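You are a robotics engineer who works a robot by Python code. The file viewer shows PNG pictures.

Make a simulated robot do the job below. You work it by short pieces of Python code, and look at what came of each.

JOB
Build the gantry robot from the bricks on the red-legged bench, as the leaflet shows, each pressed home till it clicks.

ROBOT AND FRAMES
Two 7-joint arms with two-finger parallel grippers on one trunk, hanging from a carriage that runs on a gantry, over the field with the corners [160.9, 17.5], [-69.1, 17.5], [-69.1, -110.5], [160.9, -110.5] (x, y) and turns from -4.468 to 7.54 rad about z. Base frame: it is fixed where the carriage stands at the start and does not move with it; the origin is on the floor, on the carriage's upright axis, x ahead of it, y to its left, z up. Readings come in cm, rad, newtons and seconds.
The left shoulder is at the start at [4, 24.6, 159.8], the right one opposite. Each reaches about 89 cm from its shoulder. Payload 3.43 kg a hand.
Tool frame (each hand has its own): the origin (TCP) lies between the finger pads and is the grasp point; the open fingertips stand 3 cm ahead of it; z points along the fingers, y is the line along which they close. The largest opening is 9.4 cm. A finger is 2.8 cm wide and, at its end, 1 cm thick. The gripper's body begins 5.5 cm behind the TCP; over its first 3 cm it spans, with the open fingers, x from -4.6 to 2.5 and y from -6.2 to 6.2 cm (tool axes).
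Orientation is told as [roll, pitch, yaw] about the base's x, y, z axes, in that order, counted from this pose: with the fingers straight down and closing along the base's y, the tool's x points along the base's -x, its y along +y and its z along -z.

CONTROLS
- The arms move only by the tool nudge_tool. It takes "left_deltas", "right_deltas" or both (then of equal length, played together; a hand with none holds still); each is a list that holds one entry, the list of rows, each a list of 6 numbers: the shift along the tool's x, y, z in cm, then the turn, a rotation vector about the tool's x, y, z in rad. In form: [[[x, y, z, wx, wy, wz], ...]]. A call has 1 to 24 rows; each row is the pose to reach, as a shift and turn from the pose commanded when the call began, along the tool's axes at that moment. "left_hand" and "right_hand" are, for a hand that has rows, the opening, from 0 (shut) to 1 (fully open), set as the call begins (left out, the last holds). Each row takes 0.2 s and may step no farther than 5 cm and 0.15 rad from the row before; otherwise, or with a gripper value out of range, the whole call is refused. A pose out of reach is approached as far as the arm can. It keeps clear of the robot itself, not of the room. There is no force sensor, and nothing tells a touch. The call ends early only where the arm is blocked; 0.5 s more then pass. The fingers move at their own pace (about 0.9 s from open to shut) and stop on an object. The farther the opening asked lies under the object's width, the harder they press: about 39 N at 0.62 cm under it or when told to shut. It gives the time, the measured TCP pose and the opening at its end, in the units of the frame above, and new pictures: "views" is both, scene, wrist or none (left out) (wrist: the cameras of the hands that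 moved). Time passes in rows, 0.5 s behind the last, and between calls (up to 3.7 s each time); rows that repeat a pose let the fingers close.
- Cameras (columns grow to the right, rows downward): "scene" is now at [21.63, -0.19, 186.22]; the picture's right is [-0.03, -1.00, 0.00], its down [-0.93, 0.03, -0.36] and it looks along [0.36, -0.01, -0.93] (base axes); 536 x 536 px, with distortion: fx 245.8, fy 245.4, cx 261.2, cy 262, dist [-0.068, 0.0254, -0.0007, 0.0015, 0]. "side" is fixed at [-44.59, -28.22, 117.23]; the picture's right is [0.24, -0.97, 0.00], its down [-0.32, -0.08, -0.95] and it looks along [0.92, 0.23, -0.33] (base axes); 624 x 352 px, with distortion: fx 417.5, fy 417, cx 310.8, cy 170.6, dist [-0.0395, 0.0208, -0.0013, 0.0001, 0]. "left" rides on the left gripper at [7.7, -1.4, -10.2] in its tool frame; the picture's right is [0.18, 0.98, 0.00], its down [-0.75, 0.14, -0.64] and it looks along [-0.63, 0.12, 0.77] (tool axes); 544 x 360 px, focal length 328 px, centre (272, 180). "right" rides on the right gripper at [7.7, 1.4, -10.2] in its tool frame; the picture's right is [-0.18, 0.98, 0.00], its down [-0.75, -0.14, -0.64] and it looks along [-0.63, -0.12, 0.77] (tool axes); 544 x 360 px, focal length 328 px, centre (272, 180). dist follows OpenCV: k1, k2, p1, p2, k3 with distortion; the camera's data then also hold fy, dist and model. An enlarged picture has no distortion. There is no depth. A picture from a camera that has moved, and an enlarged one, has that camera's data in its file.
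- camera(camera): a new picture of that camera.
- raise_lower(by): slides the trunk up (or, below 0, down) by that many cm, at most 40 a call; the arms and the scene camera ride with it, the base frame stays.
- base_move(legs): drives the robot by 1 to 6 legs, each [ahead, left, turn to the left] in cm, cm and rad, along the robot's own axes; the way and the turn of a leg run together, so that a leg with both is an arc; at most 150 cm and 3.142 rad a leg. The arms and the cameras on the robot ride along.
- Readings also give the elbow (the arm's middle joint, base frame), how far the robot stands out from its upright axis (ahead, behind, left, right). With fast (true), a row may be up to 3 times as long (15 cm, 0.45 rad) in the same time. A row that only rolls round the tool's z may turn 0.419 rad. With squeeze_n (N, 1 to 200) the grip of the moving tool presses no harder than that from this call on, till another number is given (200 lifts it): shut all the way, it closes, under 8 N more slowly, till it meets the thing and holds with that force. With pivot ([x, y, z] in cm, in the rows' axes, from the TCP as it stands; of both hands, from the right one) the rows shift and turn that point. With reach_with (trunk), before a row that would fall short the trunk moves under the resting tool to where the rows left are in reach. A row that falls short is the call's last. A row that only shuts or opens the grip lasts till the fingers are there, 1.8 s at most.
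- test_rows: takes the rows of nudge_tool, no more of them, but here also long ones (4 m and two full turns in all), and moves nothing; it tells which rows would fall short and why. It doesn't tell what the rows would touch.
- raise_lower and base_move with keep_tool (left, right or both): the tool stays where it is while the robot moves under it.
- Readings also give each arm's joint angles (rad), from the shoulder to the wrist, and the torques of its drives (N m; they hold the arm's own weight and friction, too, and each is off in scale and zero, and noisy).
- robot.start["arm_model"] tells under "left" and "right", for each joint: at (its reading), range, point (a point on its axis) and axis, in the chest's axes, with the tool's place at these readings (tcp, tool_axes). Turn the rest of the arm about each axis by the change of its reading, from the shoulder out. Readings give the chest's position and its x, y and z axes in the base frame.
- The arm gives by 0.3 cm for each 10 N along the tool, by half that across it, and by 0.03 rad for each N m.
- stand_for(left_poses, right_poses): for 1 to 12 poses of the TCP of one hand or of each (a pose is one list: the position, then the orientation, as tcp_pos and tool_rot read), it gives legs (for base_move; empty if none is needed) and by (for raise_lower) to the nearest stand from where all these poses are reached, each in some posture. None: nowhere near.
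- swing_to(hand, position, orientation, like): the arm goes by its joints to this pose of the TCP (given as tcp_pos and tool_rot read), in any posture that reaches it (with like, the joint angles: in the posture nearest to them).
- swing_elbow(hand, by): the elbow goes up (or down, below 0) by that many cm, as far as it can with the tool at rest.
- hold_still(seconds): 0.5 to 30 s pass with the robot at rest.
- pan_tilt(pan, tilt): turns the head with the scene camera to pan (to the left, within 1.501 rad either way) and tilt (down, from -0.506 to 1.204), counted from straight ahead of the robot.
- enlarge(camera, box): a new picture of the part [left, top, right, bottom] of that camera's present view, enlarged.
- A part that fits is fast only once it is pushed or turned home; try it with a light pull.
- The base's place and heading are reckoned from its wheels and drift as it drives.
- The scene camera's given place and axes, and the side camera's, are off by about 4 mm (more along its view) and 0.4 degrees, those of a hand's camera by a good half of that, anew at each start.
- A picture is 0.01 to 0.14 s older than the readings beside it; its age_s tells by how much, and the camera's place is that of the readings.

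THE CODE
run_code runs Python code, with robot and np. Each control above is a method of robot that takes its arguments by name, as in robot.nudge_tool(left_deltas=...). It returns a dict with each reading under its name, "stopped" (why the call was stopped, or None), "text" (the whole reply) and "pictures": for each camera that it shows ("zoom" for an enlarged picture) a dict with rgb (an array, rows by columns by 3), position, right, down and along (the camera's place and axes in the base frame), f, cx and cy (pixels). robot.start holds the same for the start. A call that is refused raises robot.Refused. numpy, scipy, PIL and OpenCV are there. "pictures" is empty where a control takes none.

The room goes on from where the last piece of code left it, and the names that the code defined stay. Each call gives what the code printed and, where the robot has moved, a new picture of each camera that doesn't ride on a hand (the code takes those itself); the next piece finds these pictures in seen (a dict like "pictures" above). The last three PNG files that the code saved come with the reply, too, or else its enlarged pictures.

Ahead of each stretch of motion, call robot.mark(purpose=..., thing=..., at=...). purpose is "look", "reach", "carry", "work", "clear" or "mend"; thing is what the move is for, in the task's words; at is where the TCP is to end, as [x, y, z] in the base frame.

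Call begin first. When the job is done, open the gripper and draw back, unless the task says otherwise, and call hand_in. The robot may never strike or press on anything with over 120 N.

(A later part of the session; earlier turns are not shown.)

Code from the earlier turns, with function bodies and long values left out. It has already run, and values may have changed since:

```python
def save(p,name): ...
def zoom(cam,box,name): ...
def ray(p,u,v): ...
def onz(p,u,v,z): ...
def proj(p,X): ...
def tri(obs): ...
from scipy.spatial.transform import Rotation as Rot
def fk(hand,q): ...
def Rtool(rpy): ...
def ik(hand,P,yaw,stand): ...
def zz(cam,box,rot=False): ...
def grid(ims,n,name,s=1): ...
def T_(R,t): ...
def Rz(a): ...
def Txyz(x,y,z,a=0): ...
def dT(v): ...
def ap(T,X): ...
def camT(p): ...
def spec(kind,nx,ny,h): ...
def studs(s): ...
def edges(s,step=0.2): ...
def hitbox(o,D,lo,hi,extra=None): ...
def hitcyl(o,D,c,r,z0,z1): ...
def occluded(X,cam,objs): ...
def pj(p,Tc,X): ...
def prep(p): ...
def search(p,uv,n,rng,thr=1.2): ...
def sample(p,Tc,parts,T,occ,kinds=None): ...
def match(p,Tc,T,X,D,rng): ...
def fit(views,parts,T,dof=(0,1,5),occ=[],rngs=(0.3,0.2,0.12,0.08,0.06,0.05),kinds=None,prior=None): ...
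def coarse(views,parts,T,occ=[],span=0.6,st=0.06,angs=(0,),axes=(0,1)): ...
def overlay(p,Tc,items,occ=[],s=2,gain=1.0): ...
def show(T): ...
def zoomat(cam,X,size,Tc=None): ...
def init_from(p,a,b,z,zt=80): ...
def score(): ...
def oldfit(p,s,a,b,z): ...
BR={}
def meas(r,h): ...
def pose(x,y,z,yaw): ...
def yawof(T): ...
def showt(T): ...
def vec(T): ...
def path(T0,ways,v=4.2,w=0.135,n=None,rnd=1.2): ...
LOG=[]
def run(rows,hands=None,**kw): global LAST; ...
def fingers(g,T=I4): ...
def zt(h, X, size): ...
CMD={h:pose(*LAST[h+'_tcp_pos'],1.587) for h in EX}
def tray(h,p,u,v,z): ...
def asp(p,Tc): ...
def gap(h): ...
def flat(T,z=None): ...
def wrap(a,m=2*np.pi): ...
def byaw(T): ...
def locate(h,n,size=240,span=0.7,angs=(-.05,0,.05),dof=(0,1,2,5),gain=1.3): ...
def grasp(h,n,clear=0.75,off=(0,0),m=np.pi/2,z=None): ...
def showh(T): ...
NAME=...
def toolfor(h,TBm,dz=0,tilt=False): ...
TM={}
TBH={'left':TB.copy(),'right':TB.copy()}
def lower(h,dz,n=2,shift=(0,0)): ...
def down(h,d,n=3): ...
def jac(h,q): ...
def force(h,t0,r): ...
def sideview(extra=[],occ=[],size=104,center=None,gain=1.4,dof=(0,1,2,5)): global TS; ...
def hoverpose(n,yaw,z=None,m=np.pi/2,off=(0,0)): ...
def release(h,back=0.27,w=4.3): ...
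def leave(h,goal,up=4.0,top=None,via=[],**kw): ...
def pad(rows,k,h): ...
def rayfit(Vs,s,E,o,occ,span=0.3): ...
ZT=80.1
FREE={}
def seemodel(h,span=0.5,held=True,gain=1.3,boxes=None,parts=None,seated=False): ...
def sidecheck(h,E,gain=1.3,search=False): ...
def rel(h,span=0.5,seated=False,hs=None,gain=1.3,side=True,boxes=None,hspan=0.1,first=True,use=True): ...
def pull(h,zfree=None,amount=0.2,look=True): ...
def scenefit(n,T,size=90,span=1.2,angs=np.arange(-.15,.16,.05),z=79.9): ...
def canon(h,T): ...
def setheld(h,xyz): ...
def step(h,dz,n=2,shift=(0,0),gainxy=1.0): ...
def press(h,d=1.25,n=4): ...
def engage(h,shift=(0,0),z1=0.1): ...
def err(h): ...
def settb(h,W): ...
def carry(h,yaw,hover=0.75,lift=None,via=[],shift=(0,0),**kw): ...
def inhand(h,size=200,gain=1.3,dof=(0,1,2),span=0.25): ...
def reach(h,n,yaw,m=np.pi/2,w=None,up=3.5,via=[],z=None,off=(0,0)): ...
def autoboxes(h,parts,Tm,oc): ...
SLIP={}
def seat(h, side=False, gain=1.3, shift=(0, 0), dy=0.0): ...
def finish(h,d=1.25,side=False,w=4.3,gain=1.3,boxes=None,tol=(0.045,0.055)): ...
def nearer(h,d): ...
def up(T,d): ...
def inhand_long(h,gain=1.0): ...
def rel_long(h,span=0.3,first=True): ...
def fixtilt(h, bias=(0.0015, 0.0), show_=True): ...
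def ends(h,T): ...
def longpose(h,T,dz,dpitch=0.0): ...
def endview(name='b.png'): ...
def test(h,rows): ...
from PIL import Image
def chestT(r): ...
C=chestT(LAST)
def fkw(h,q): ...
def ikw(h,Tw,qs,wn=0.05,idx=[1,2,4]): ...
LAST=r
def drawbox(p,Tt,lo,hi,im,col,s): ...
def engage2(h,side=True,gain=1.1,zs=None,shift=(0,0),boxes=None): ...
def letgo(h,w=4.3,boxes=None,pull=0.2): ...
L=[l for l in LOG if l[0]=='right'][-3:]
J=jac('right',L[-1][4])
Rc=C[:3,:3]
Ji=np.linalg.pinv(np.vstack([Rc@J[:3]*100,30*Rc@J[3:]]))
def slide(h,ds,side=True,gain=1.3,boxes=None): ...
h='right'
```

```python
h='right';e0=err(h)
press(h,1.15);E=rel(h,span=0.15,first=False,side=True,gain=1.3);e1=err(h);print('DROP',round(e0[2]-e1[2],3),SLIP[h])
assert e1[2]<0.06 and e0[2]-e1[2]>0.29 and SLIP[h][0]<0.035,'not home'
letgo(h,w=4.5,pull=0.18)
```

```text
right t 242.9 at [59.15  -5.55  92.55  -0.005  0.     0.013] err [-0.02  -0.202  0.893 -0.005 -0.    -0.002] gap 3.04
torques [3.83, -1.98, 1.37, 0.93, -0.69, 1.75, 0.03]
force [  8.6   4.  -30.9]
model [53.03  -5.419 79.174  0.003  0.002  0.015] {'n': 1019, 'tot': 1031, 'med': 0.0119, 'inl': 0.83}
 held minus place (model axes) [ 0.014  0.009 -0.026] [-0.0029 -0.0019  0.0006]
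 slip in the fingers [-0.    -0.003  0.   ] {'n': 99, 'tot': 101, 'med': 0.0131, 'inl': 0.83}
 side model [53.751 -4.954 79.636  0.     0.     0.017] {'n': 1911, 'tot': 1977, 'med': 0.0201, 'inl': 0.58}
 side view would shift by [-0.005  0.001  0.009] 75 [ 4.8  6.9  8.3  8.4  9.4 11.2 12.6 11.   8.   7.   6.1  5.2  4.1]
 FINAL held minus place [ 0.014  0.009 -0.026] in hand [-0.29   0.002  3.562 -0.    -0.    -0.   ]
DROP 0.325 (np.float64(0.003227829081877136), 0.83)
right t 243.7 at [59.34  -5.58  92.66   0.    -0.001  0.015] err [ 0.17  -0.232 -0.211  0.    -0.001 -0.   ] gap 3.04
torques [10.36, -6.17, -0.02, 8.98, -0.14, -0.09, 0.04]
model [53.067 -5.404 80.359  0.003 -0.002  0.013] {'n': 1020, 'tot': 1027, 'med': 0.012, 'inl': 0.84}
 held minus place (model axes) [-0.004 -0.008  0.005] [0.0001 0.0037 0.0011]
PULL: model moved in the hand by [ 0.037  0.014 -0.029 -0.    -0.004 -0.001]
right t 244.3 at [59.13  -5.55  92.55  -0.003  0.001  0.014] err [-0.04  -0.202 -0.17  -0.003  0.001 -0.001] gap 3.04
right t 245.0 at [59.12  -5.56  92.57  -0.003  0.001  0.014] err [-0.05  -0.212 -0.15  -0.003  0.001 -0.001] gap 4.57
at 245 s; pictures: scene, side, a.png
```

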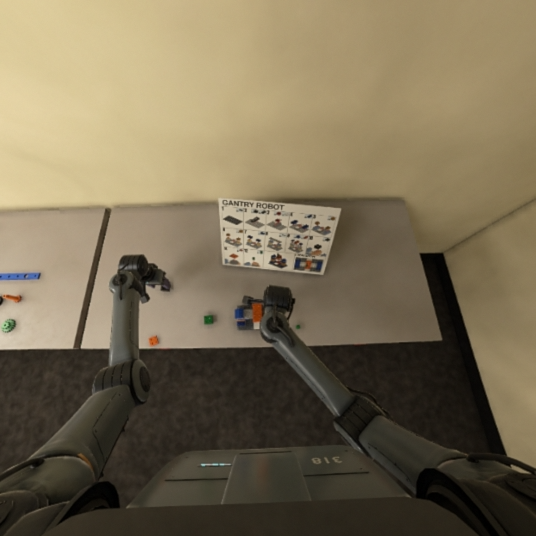

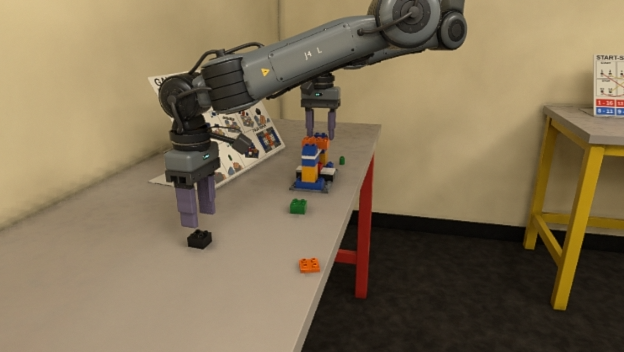

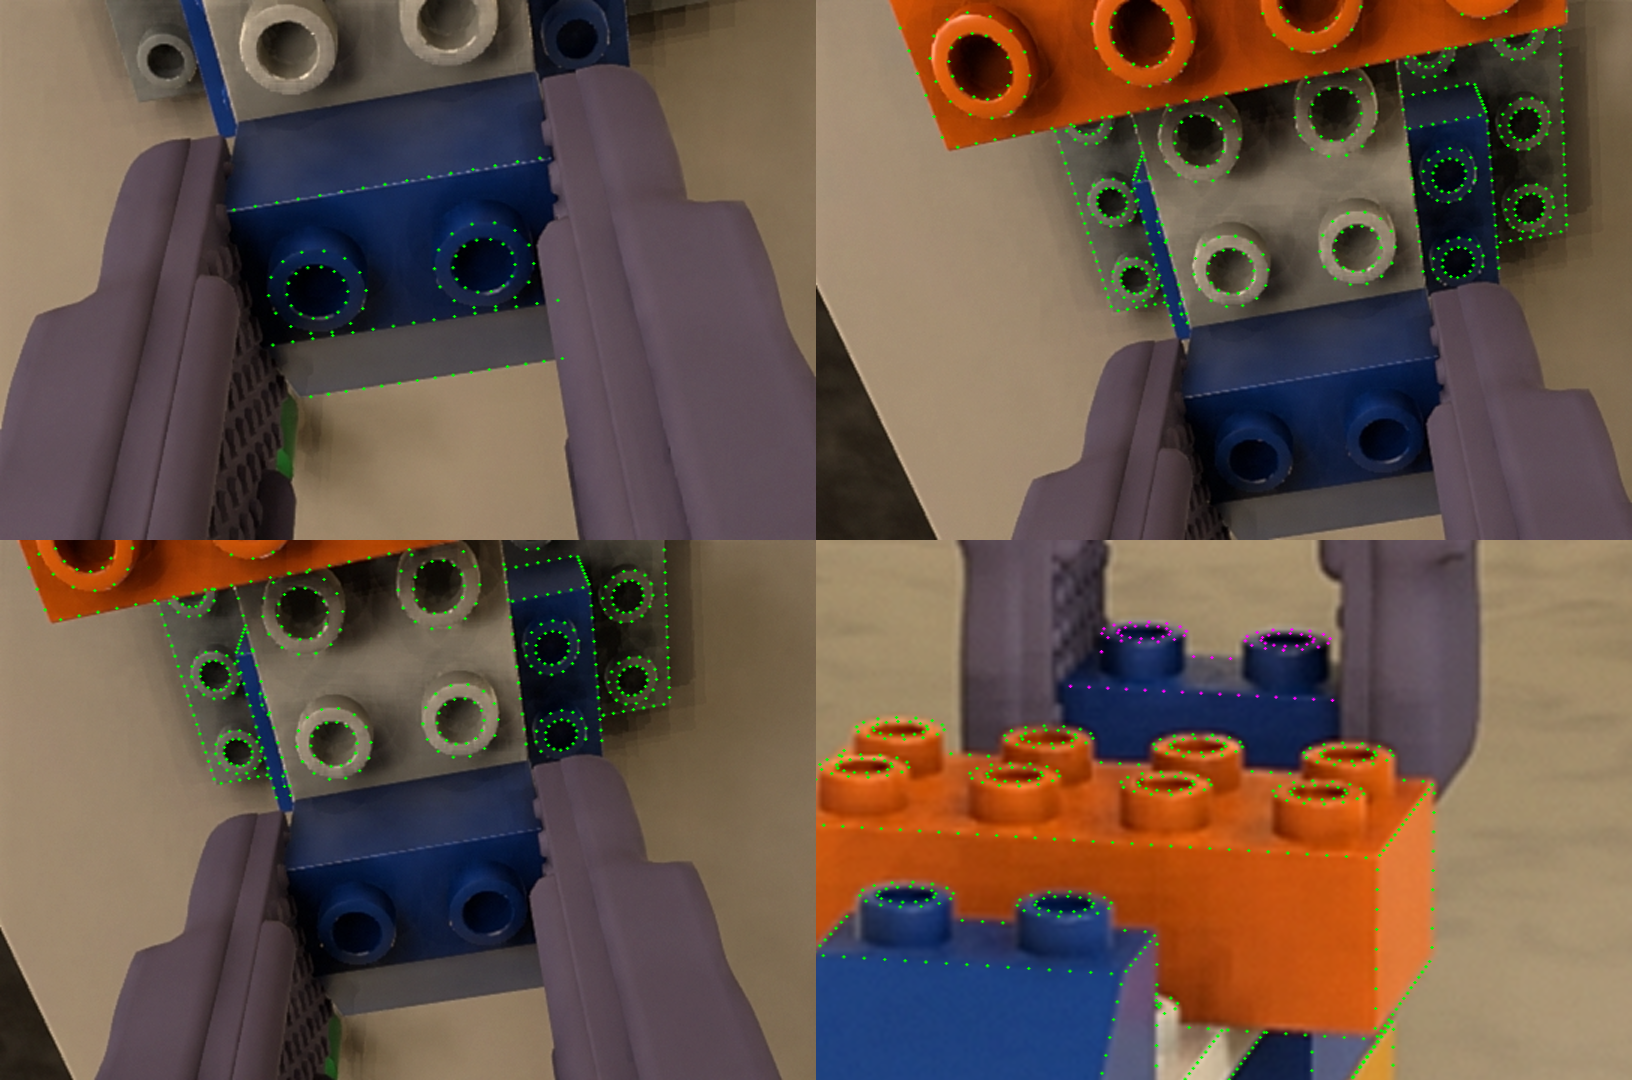

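```python
h='right'
print(test(h,[pose(62,-7,96,0.5),hoverpose('cyl',np.pi/2,m=0),pose(68.4,-9.9,83.9,np.pi/2),pose(78,-9,99,np.pi/2),pose(52.4,-6.3,99,np.pi/2),pose(52.4,-6.3,96.5,np.pi/2)]))
TBH['left']=Txyz(53.33,-5.72,80.15,0.016)
reach(h,'cyl',np.pi/2+0.015,m=0,w=3.2,up=3.5)
print(LAST['right_joint angles'])
im=locate(h,'cyl',size=150,angs=(0,),dof=(0,1,2),gain=1.5);grid([im],1,'a.png')
```

```text
every row is in reach
to [68.37  -9.915 88.02   0.     0.     1.586]
right t 248.7 at [ 68.47  -10.17   87.93    0.002   0.      1.585] err [ 0.1   -0.255 -0.09  -0.     0.002 -0.001] gap 3.27
[-0.25, 0.072, -0.375, 1.639, 0.133, -1.379, 0.253]
cyl found [68.364 -9.697 80.079  0.     0.     0.   ] {'n': 73, 'tot': 74, 'med': 0.0086, 'inl': 0.82} shift [-0.01  0.22 -0.07]
at 249 s; pictures: scene, side, a.png
```

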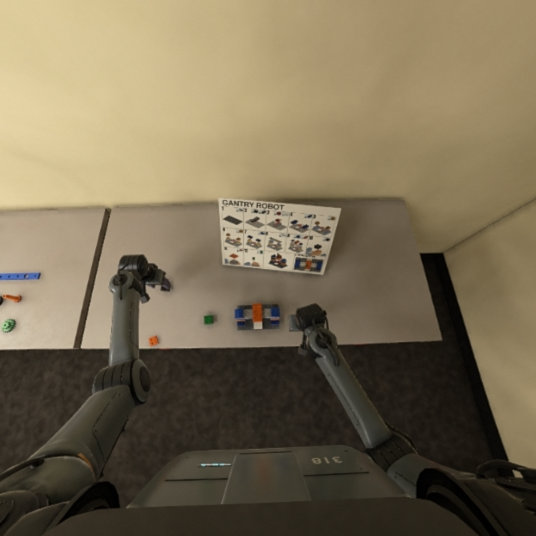

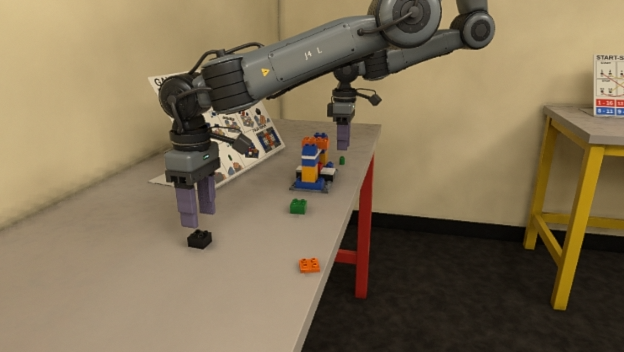

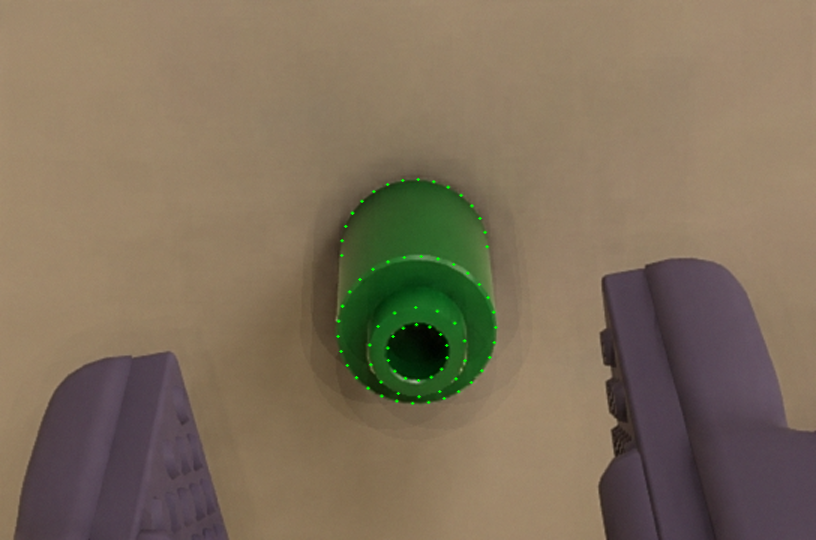

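```python
h='right';BR['cyl']=Txyz(*BR['cyl'][:3,3],yawof(CMD[h]))
grasp(h,'cyl',clear=0.7,m=0)
im=inhand(h,size=150,gain=1.5);grid([im],1,'a.png')
```

```text
right t 249.7 at [68.39  -9.85  83.72   0.002  0.003  1.585] err [ 0.027 -0.149 -0.08  -0.003  0.002 -0.001] gap 3.27
right t 250.7 at [68.37  -9.84  83.74   0.002  0.001  1.585] err [ 0.007 -0.139 -0.06  -0.001  0.002 -0.001] gap 1.44
cyl in hand [ 0.056 -0.023  3.856] {'n': 56, 'tot': 59, 'med': 0.0059, 'inl': 0.78} | free fit [ 0.089 -0.018  3.771  0.003 -0.012 -0.005]
at 251 s; pictures: scene, side, a.png
```

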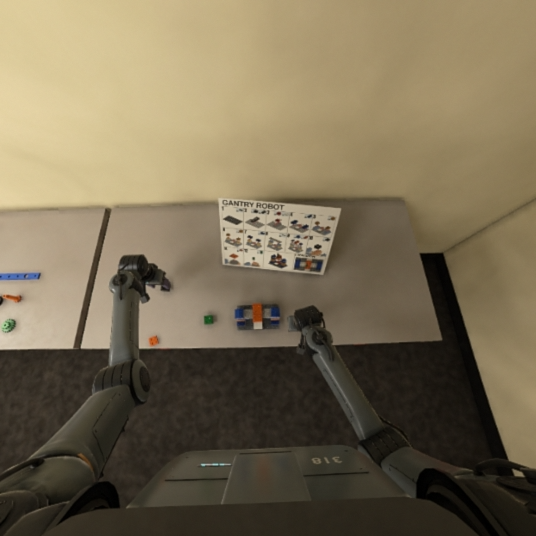

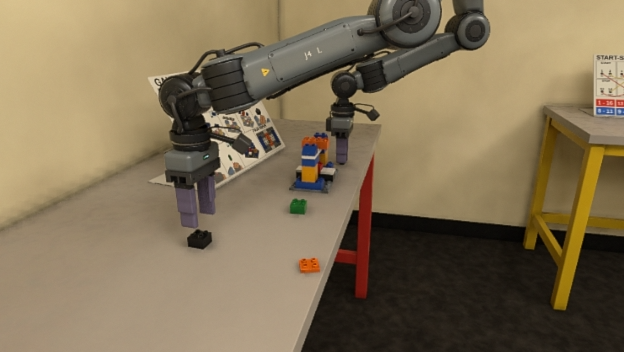

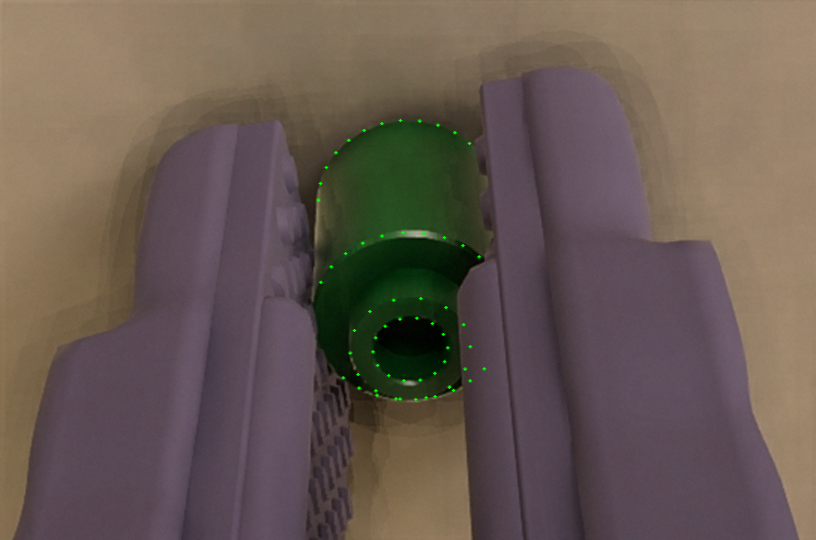

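```python
h='right';S=CMD[h].copy();wait=pose(76,-8.5,100,yawof(S))
robot.mark(purpose='carry',thing=NAME['cyl'],at=[76.,-8.5,100.])
run({h:path(S,[up(S,3.5),wait])})
h='left'
grasp(h,'k2',clear=0.72)
im=inhand(h,size=190,gain=2.0)
assert 2.9<gap(h)<3.2
carry(h,np.pi/2,hover=1.15,lift=98.2,via=[pose(39,-1.5,98.2,1.56)])
print(LAST['left_joint angles'])
E=rel(h,span=0.4,side=True,use=False,gain=1.5)
```

```text
right t 252.3 at [ 76.15   -8.6   100.01    0.002   0.      1.586] err [ 0.15  -0.1    0.01  -0.     0.002  0.   ] gap 1.44
left t 253.3 at [15.59   7.18  83.97  -0.001  0.     1.509] err [-0.043  0.153  0.15  -0.    -0.001 -0.002] gap 4.73
left t 254.3 at [15.66   7.04  83.76  -0.001 -0.002  1.509] err [ 0.027  0.013 -0.06   0.002 -0.001 -0.002] gap 3.04
k2 in hand [ 0.165 -0.001  3.77 ] {'n': 175, 'tot': 177, 'med': 0.0077, 'inl': 0.94} | free fit [ 0.167 -0.003  3.775  0.005  0.003 -0.005]
left t 257.7 at [53.44  -5.53  95.84  -0.001  0.002  1.584] err [ 0.114  0.025 -0.11  -0.002 -0.001 -0.006] gap 3.04
[0.002, -0.007, -0.616, 1.611, -0.031, -1.616, 0.648]
k2 in hand [ 0.157 -0.001  3.771] {'n': 175, 'tot': 177, 'med': 0.0069, 'inl': 0.94} | free fit [ 0.159 -0.002  3.774  0.003  0.001 -0.004]
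model [53.085 -5.934 80.045 -0.008  0.005  0.012] {'n': 2804, 'tot': 2912, 'med': 0.0122, 'inl': 0.75}
 held minus place (model axes) [0.185 0.117 1.255] [ 0.0083 -0.0052  0.0037]
 side model [53.751 -4.959 79.627  0.     0.     0.012] {'n': 1817, 'tot': 1900, 'med': 0.0196, 'inl': 0.58}
 side view would shift by [ 0.01  -0.045  0.077] 71 [ 8.2  7.9  9.8 12.4 14.3 13.5 10.2  7.9  6.9  6.7  6.5  5.7  5.3]
 FINAL held minus place [0.185 0.117 1.255] in hand [ 0.157 -0.001  3.771 -0.    -0.     0.003]
at 258 s; pictures: scene, side, a.png
```

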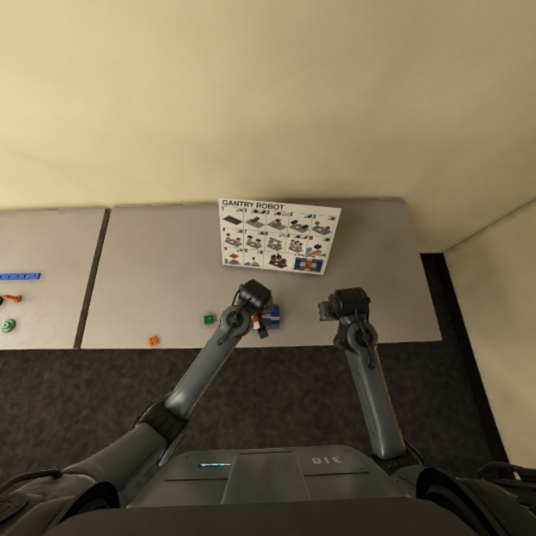

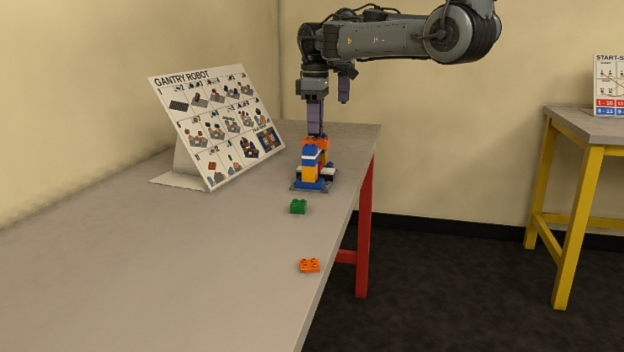

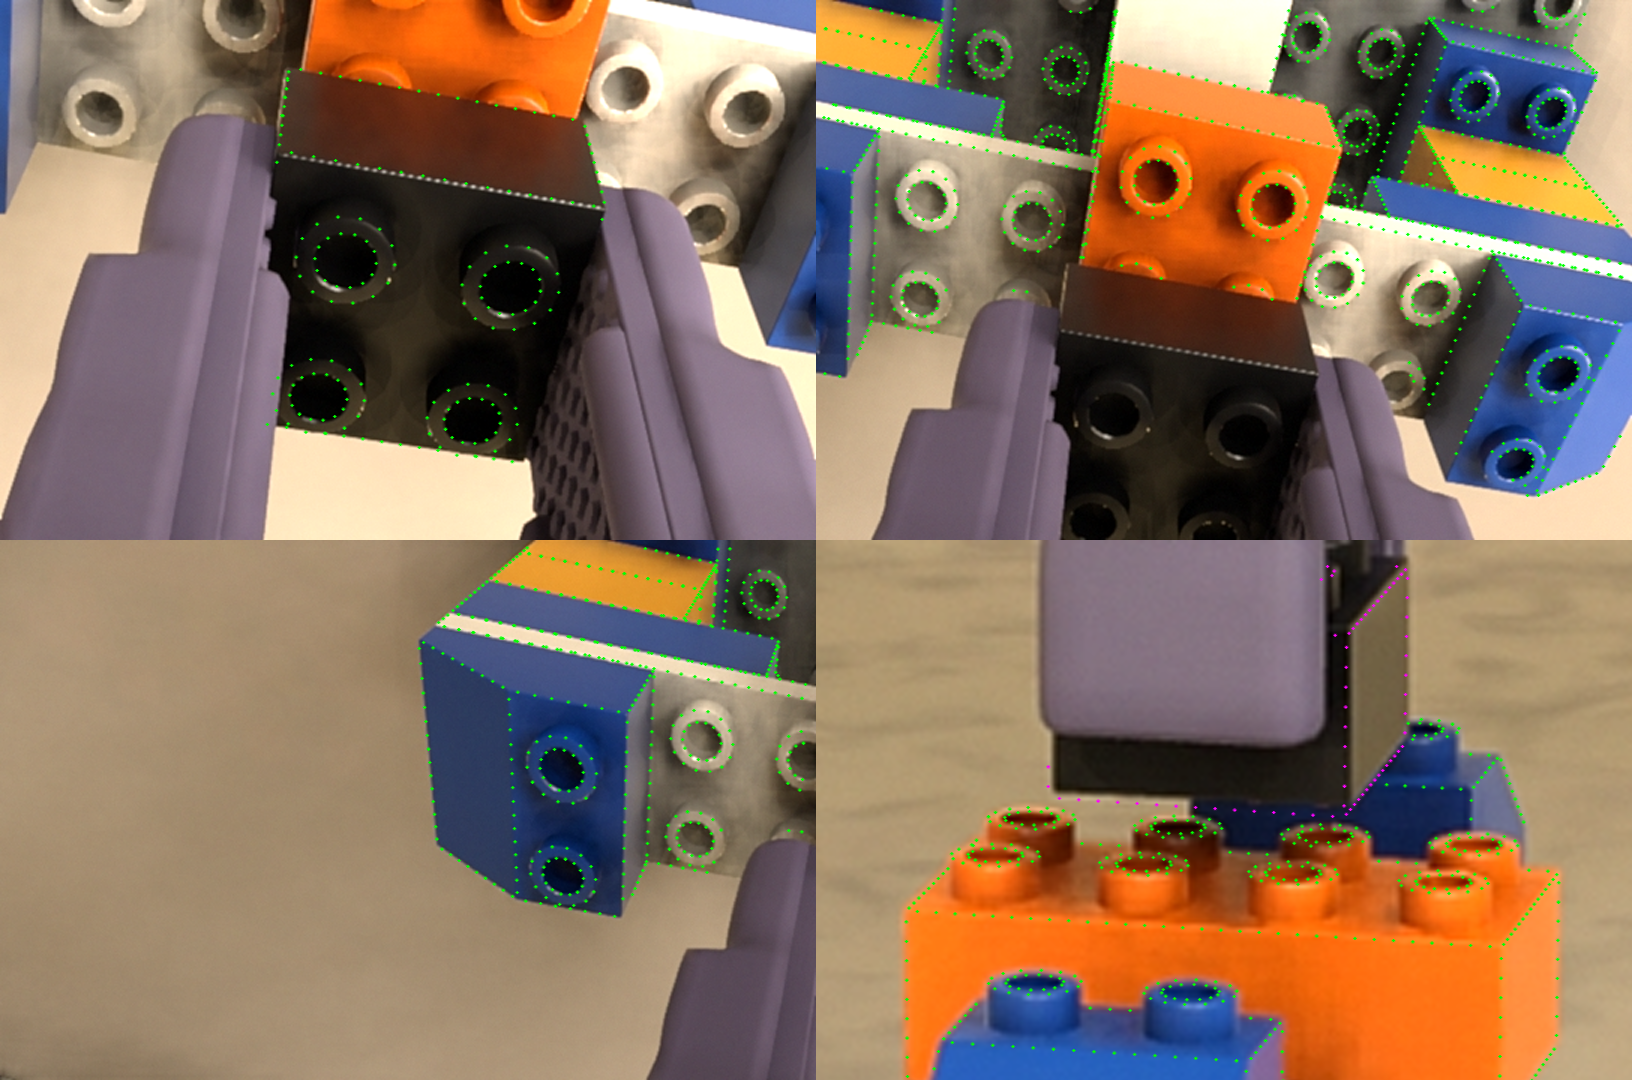

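```python
h='left';nearer(h,0.085);print(err(h))
robot.mark(purpose='carry',thing=NAME['k2'],at=[float(v) for v in toolfor(h,CMD[h]@TM[h])[:3,3]])
step(h,0.6,n=2);E=rel(h,span=0.2,first=False,side=True,gain=1.5)
```

```text
[0.19417725 0.0749809  1.32847861]
step [-0.196 -0.083 -0.727] -0.0037
left t 258.5 at [53.16  -5.7   95.36  -0.001  0.002  1.586] err [ 0.03  -0.062  0.137 -0.002 -0.001 -0.   ] gap 3.04
force [-1.2  0.4 -0.6]
model [53.12  -5.86  80.052 -0.009  0.005  0.008] {'n': 2889, 'tot': 2988, 'med': 0.0124, 'inl': 0.75}
 held minus place (model axes) [-0.03  -0.079  0.593] [ 0.0088 -0.0047  0.004 ]
 slip in the fingers [-0.002 -0.002  0.   ] {'n': 175, 'tot': 177, 'med': 0.0094, 'inl': 0.91}
 side model [53.751 -4.959 79.628  0.     0.     0.012] {'n': 1689, 'tot': 1765, 'med': 0.0197, 'inl': 0.57}
 side view would shift by [ 0.002 -0.01   0.017] 90 [ 5.5  6.1  6.7  7.8  9.5 10.4 10.5  8.9  7.2  6.1  5.1  4.2  3.8]
 FINAL held minus place [-0.03  -0.079  0.593] in hand [ 0.199 -0.011  3.698 -0.    -0.     0.003]
at 259 s; pictures: scene, side, a.png
```

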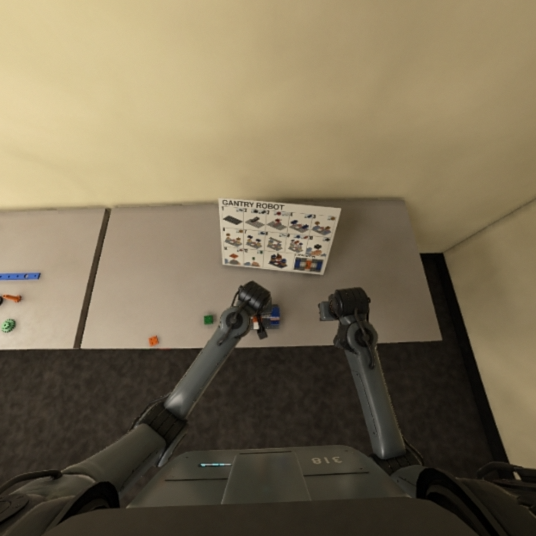

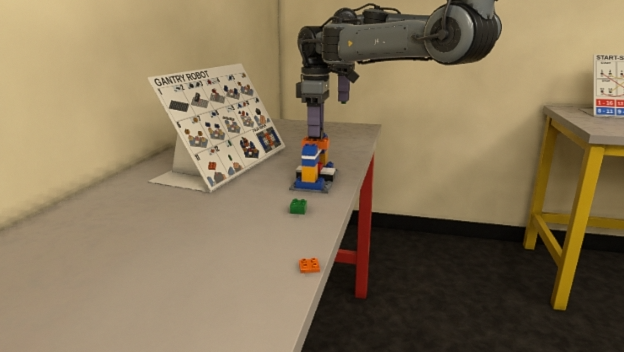

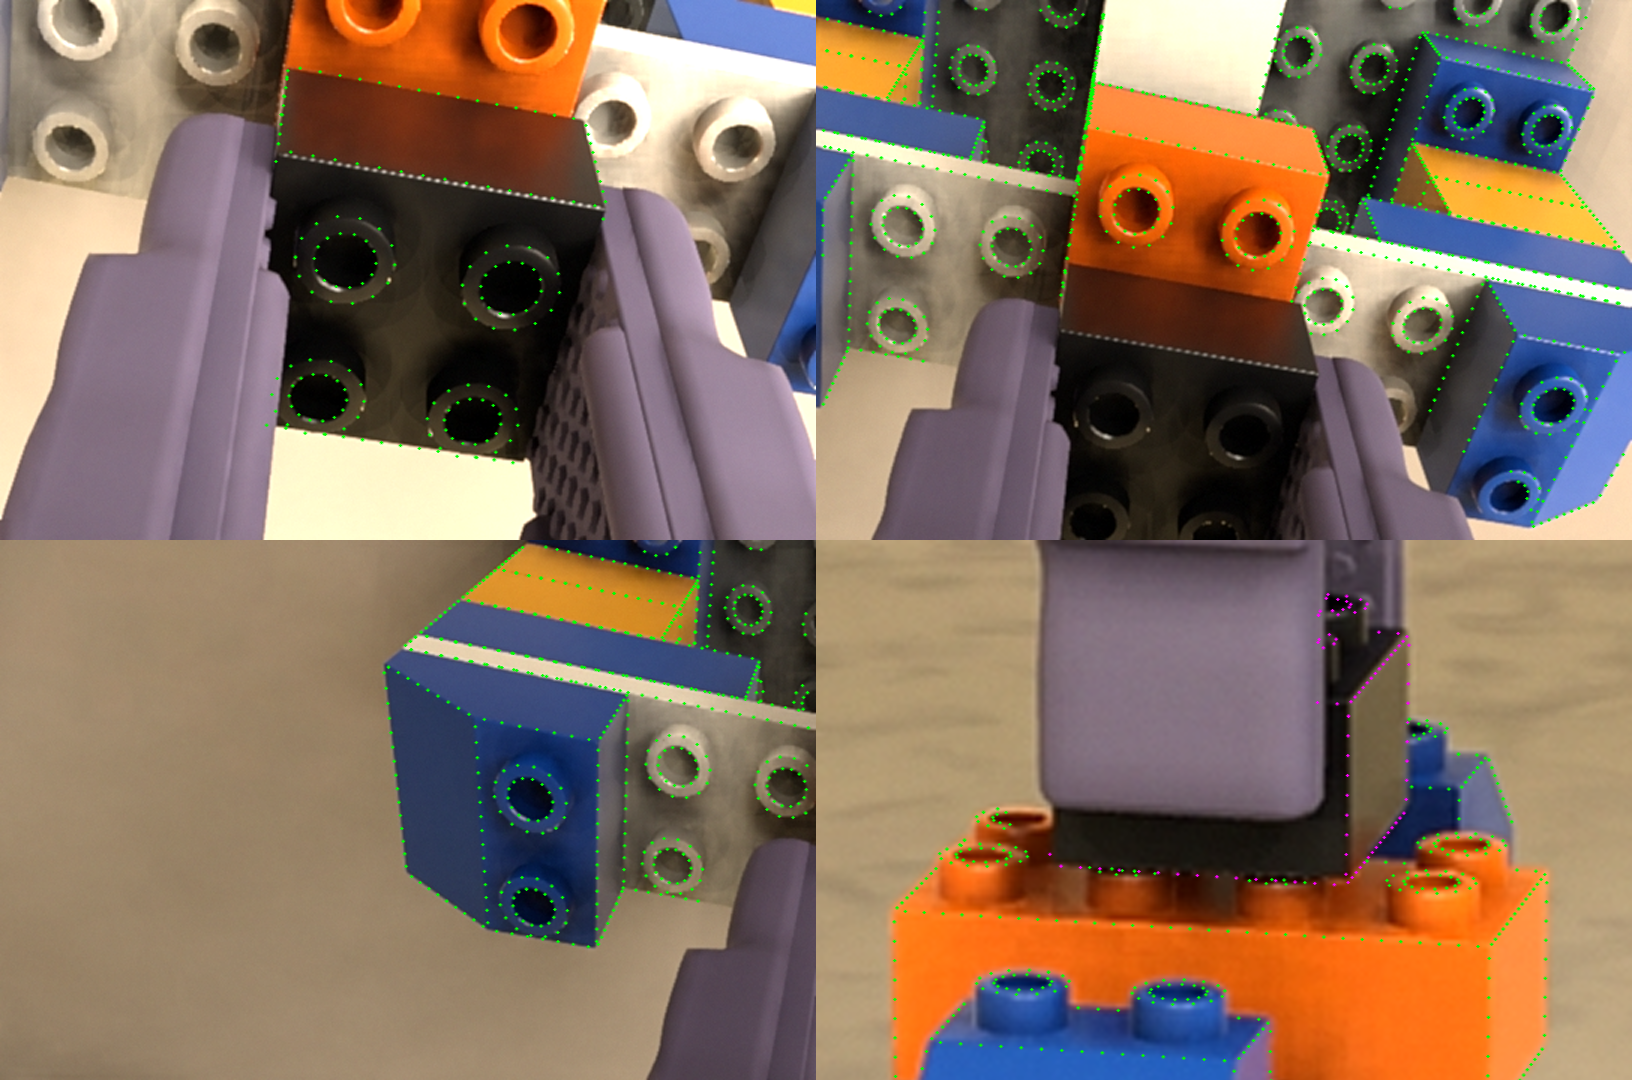

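```python
h='left'
E=engage2(h,gain=1.5,zs=(0.53,0.4,0.1))
```

```text
engage [ 0.027  0.074 -0.493]
left t 259.4 at [53.15  -5.54  94.93  -0.001  0.002  1.584] err [-0.007  0.024  0.201 -0.002 -0.001  0.002] gap 3.04
force [ 3.2 -1.  -7.2]
model [53.11  -5.904 79.83  -0.011  0.005  0.008] {'n': 2841, 'tot': 2952, 'med': 0.012, 'inl': 0.74}
 held minus place (model axes) [0.006 0.02  0.322] [ 0.0108 -0.005   0.0007]
 slip in the fingers [-0.001 -0.004  0.   ] {'n': 175, 'tot': 177, 'med': 0.01, 'inl': 0.86}
 side model [53.751 -4.974 79.62   0.     0.     0.014] {'n': 1649, 'tot': 1745, 'med': 0.0202, 'inl': 0.56}
 side view would shift by [ 0.002 -0.01   0.017] 90 [5.3 5.7 6.2 7.2 8.8 9.9 9.8 7.9 6.4 5.8 5.2 5.3 6.2]
 FINAL held minus place [0.006 0.02  0.322] in hand [ 0.199 -0.011  3.698 -0.    -0.     0.003]
at 259 s; pictures: scene, side, a.png
```

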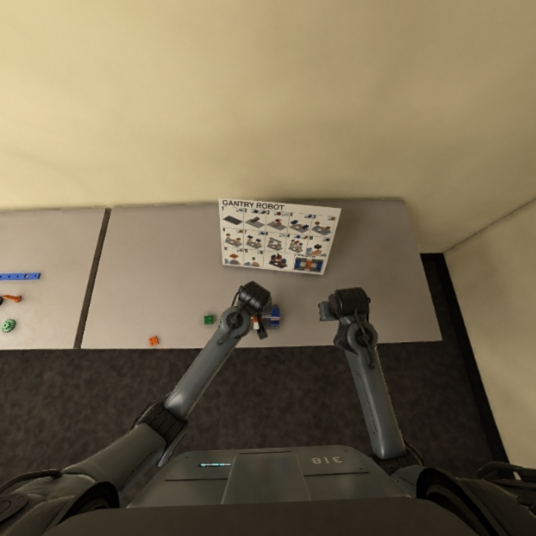

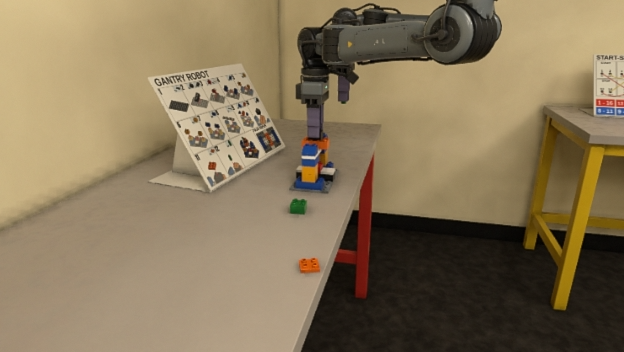

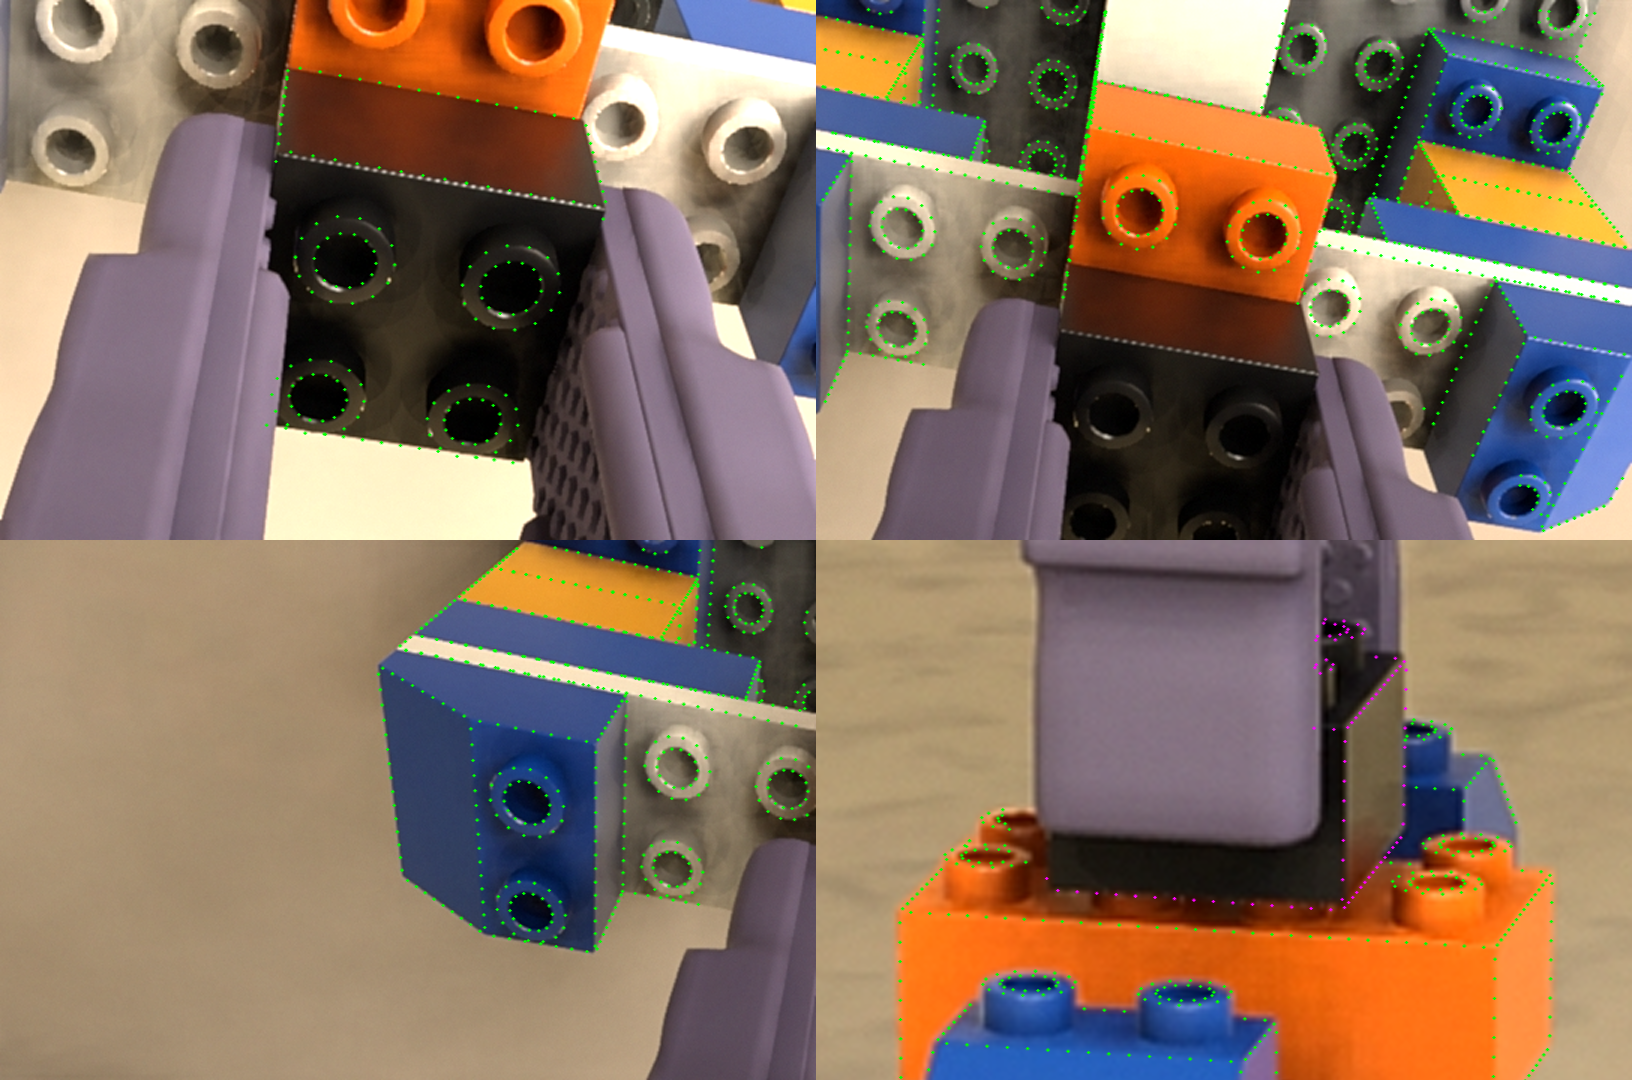

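```python
h='left';e0=err(h)
press(h,1.1);E=rel(h,span=0.15,first=False,side=True,gain=1.5);e1=err(h);print('DROP',round(e0[2]-e1[2],3),SLIP[h])
assert e1[2]<0.06 and e0[2]-e1[2]>0.29 and SLIP[h][0]<0.035,'not home'
letgo(h,w=4.5,pull=0.22)
```

```text
left t 260.4 at [53.1   -5.44  94.6    0.003  0.003  1.588] err [-0.057  0.124  0.971 -0.003  0.003  0.006] gap 3.04
torques [5.49, -2.54, -0.06, 0.42, -0.07, 1.75, -0.02]
force [  8.6  -4.  -26. ]
model [53.175 -5.945 79.053 -0.015 -0.001  0.007] {'n': 2723, 'tot': 2828, 'med': 0.0127, 'inl': 0.74}
 held minus place (model axes) [ 0.012  0.021 -0.   ] [0.0148 0.0015 0.0017]
 slip in the fingers [-0.007 -0.004  0.   ] {'n': 160, 'tot': 162, 'med': 0.0085, 'inl': 0.88}
 side model [53.751 -4.954 79.62   0.     0.     0.013] {'n': 1657, 'tot': 1746, 'med': 0.0256, 'inl': 0.46}
 side view would shift by [ 0.003 -0.015  0.026] 72 [ 4.1  4.3  4.7  5.2  7.6 10.2 10.1  8.   6.7  5.5  4.3  3.7  3.2]
 FINAL held minus place [ 0.012  0.021 -0.   ] in hand [ 0.199 -0.011  3.698 -0.    -0.     0.003]
DROP 0.323 (np.float64(0.007758737862489224), 0.88)
left t 261.3 at [53.1   -5.77  94.96  -0.002  0.004  1.59 ] err [-0.057 -0.206  0.112 -0.004 -0.002  0.008] gap 3.04
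torques [10.4, -7.55, -0.42, 8.41, -0.25, 0.12, -0.01]
model [53.134 -5.941 80.274 -0.014  0.003  0.008] {'n': 2739, 'tot': 2843, 'med': 0.0125, 'inl': 0.75}
 held minus place (model axes) [-0.002 -0.    -0.002] [-0.0004 -0.004  -0.0009]
PULL: model moved in the hand by [-0.041  0.004  0.002  0.     0.004  0.001]
left t 261.9 at [53.08  -5.49  94.58  -0.002  0.002  1.59 ] err [-0.077  0.074 -0.046 -0.002 -0.002  0.008] gap 3.04
left t 262.4 at [53.08  -5.48  94.59  -0.001  0.002  1.583] err [-0.077  0.084 -0.036 -0.002 -0.001  0.001] gap 4.57
at 262 s; pictures: scene, side, a.png
```

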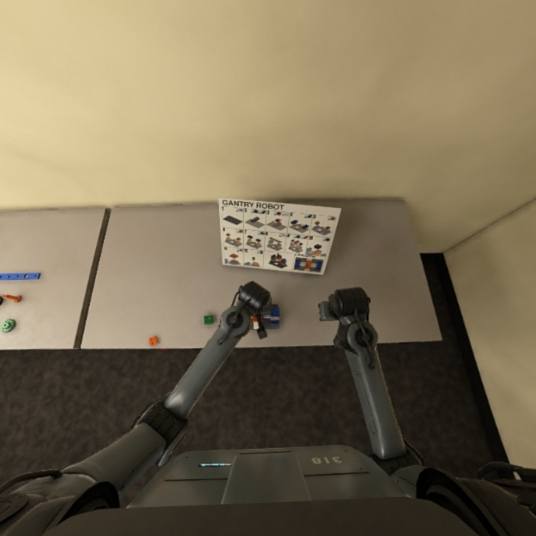

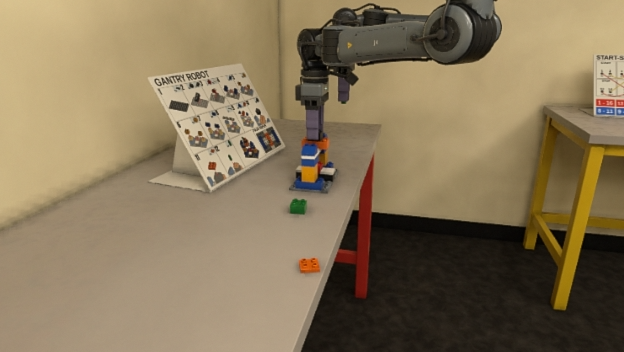

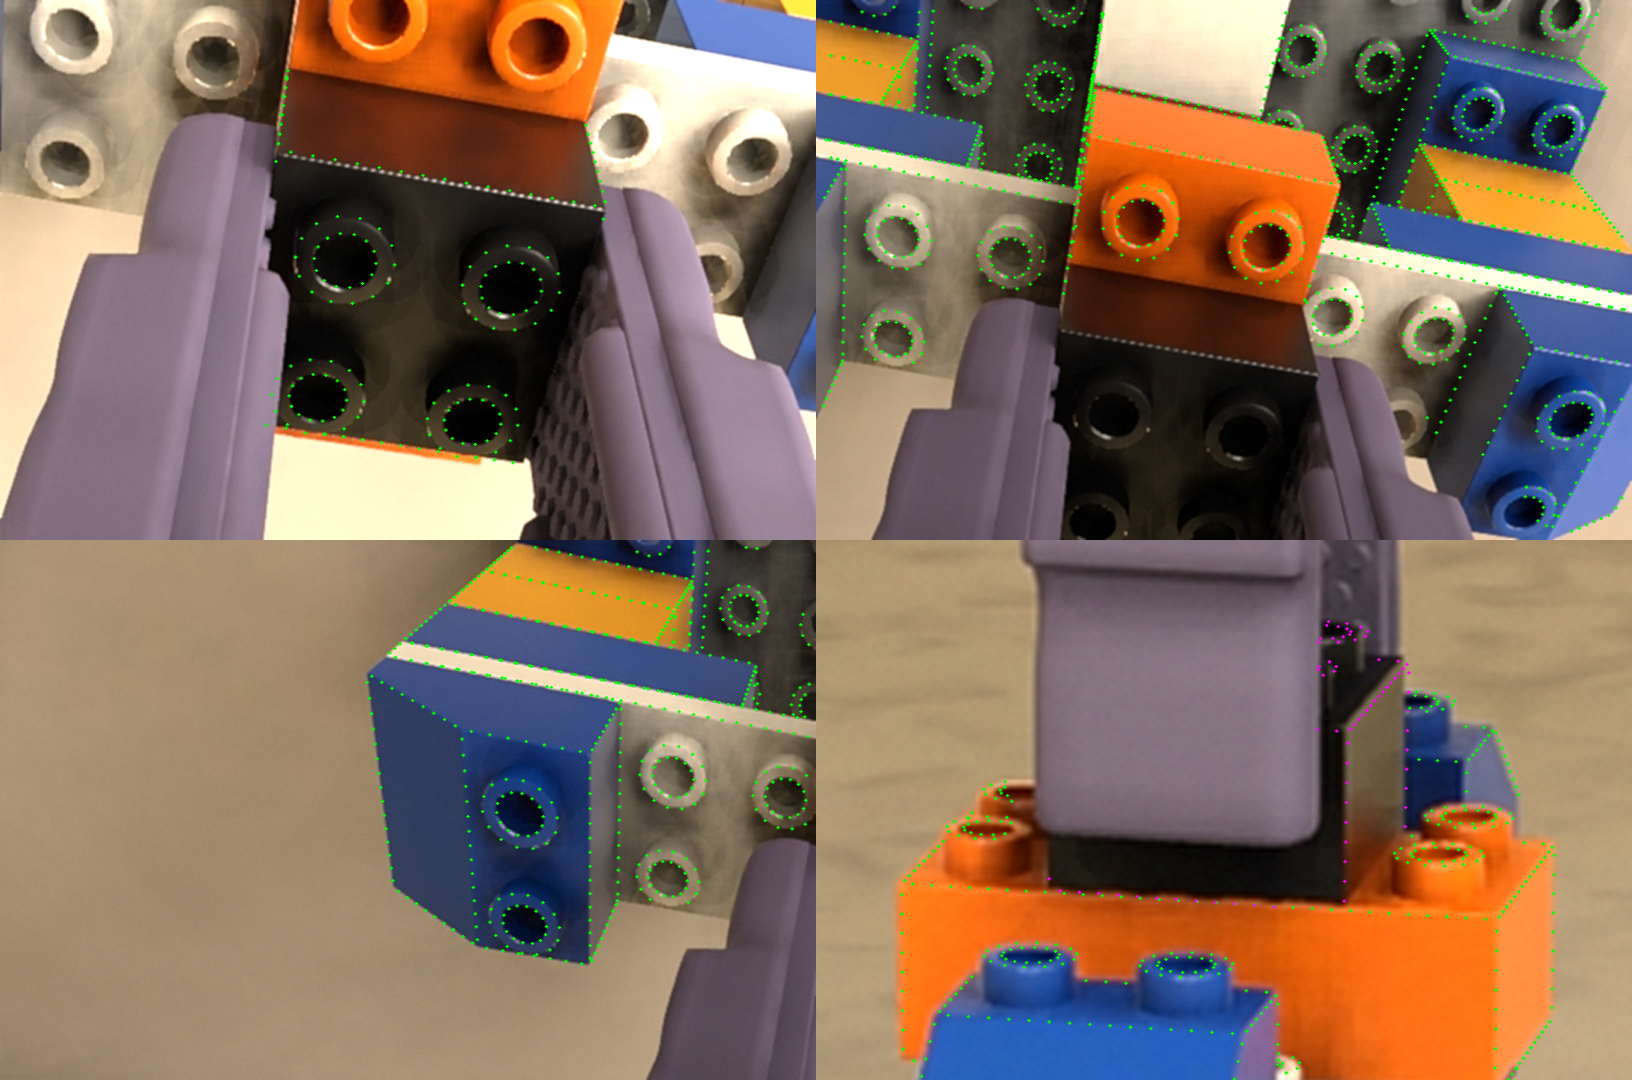

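```python
h='left';TBH['left']=Txyz(53.14,-5.76,80.05,0.009)
BR['op'][:2,3]+=[0.2,0.15]
reach(h,'op',np.pi/2,w=4.7,up=3.5,z=ZT+7.2)
print(LAST['left_joint angles'])
im=locate(h,'op',size=200,gain=1.2);grid([im],1,'a.png')
```

```text
to [ 12.812 -14.23   87.3     0.      0.      1.924]
left t 265.8 at [ 12.76  -14.38   87.37   -0.001  -0.001   1.928] err [-0.052 -0.15   0.07   0.001 -0.001  0.004] gap 4.74
[-0.223, -0.105, 0.618, 1.611, -0.222, -1.363, -0.068]
op found [ 12.958 -14.112  79.999   0.      0.      0.357] {'n': 209, 'tot': 211, 'med': 0.0062, 'inl': 0.99} shift [0.15 0.12 0.1 ]
at 266 s; pictures: scene, side, a.png
```

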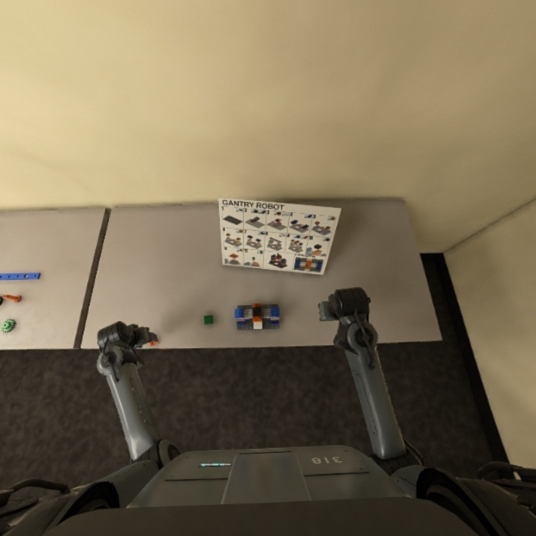

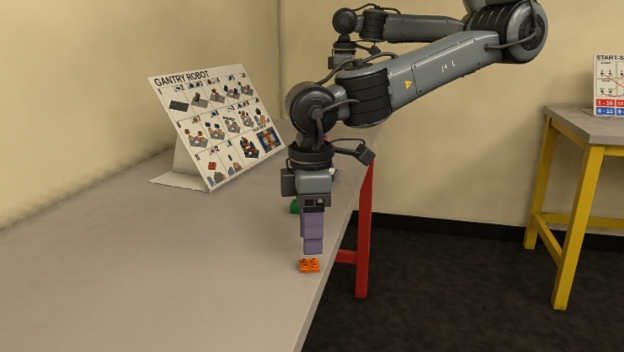

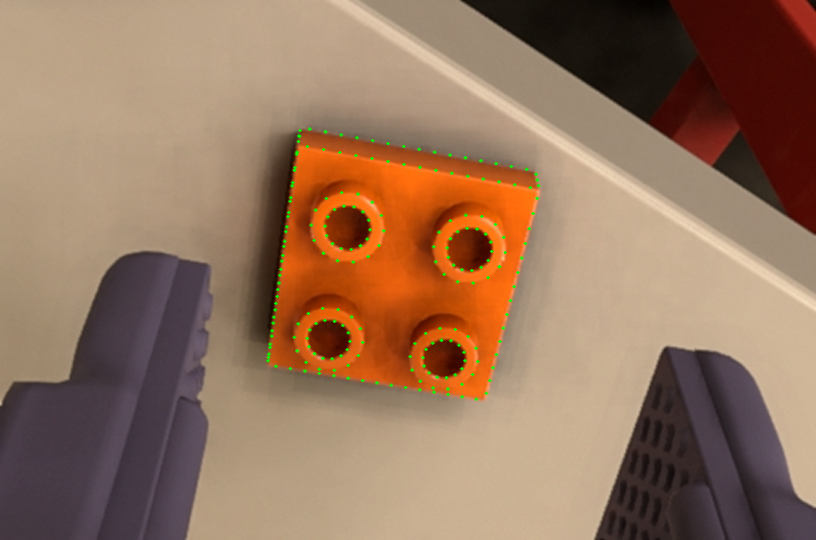

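```python
h='left'
grasp(h,'op',clear=0.11)
im=inhand(h,size=190,gain=1.2)
a=zoomat('side',np.array([13.3,-13.4,80.5]),104)['rgb']
grid([im,np.array(Image.fromarray(a).resize((936,525),Image.LANCZOS))[:,60:876].copy() if False else im],1,'a.png') if False else grid([im],1,'a.png')
Image.fromarray(a).resize((1248,700),Image.LANCZOS).save('b.png')
```

```text
left t 266.9 at [ 12.98  -14.15   83.11   -0.001  -0.001   1.928] err [ 0.01  -0.019 -0.1    0.001 -0.001  0.   ] gap 4.74
left t 268.1 at [ 12.97  -14.14   83.12   -0.001  -0.001   1.928] err [-0.    -0.009 -0.09   0.001 -0.001  0.   ] gap 3.09
op in hand [-0.071 -0.003  3.086] {'n': 155, 'tot': 157, 'med': 0.0047, 'inl': 0.96} | free fit [-0.115  0.011  3.14  -0.005 -0.012  0.002]
at 268 s; pictures: scene, side, a.png, b.png
```

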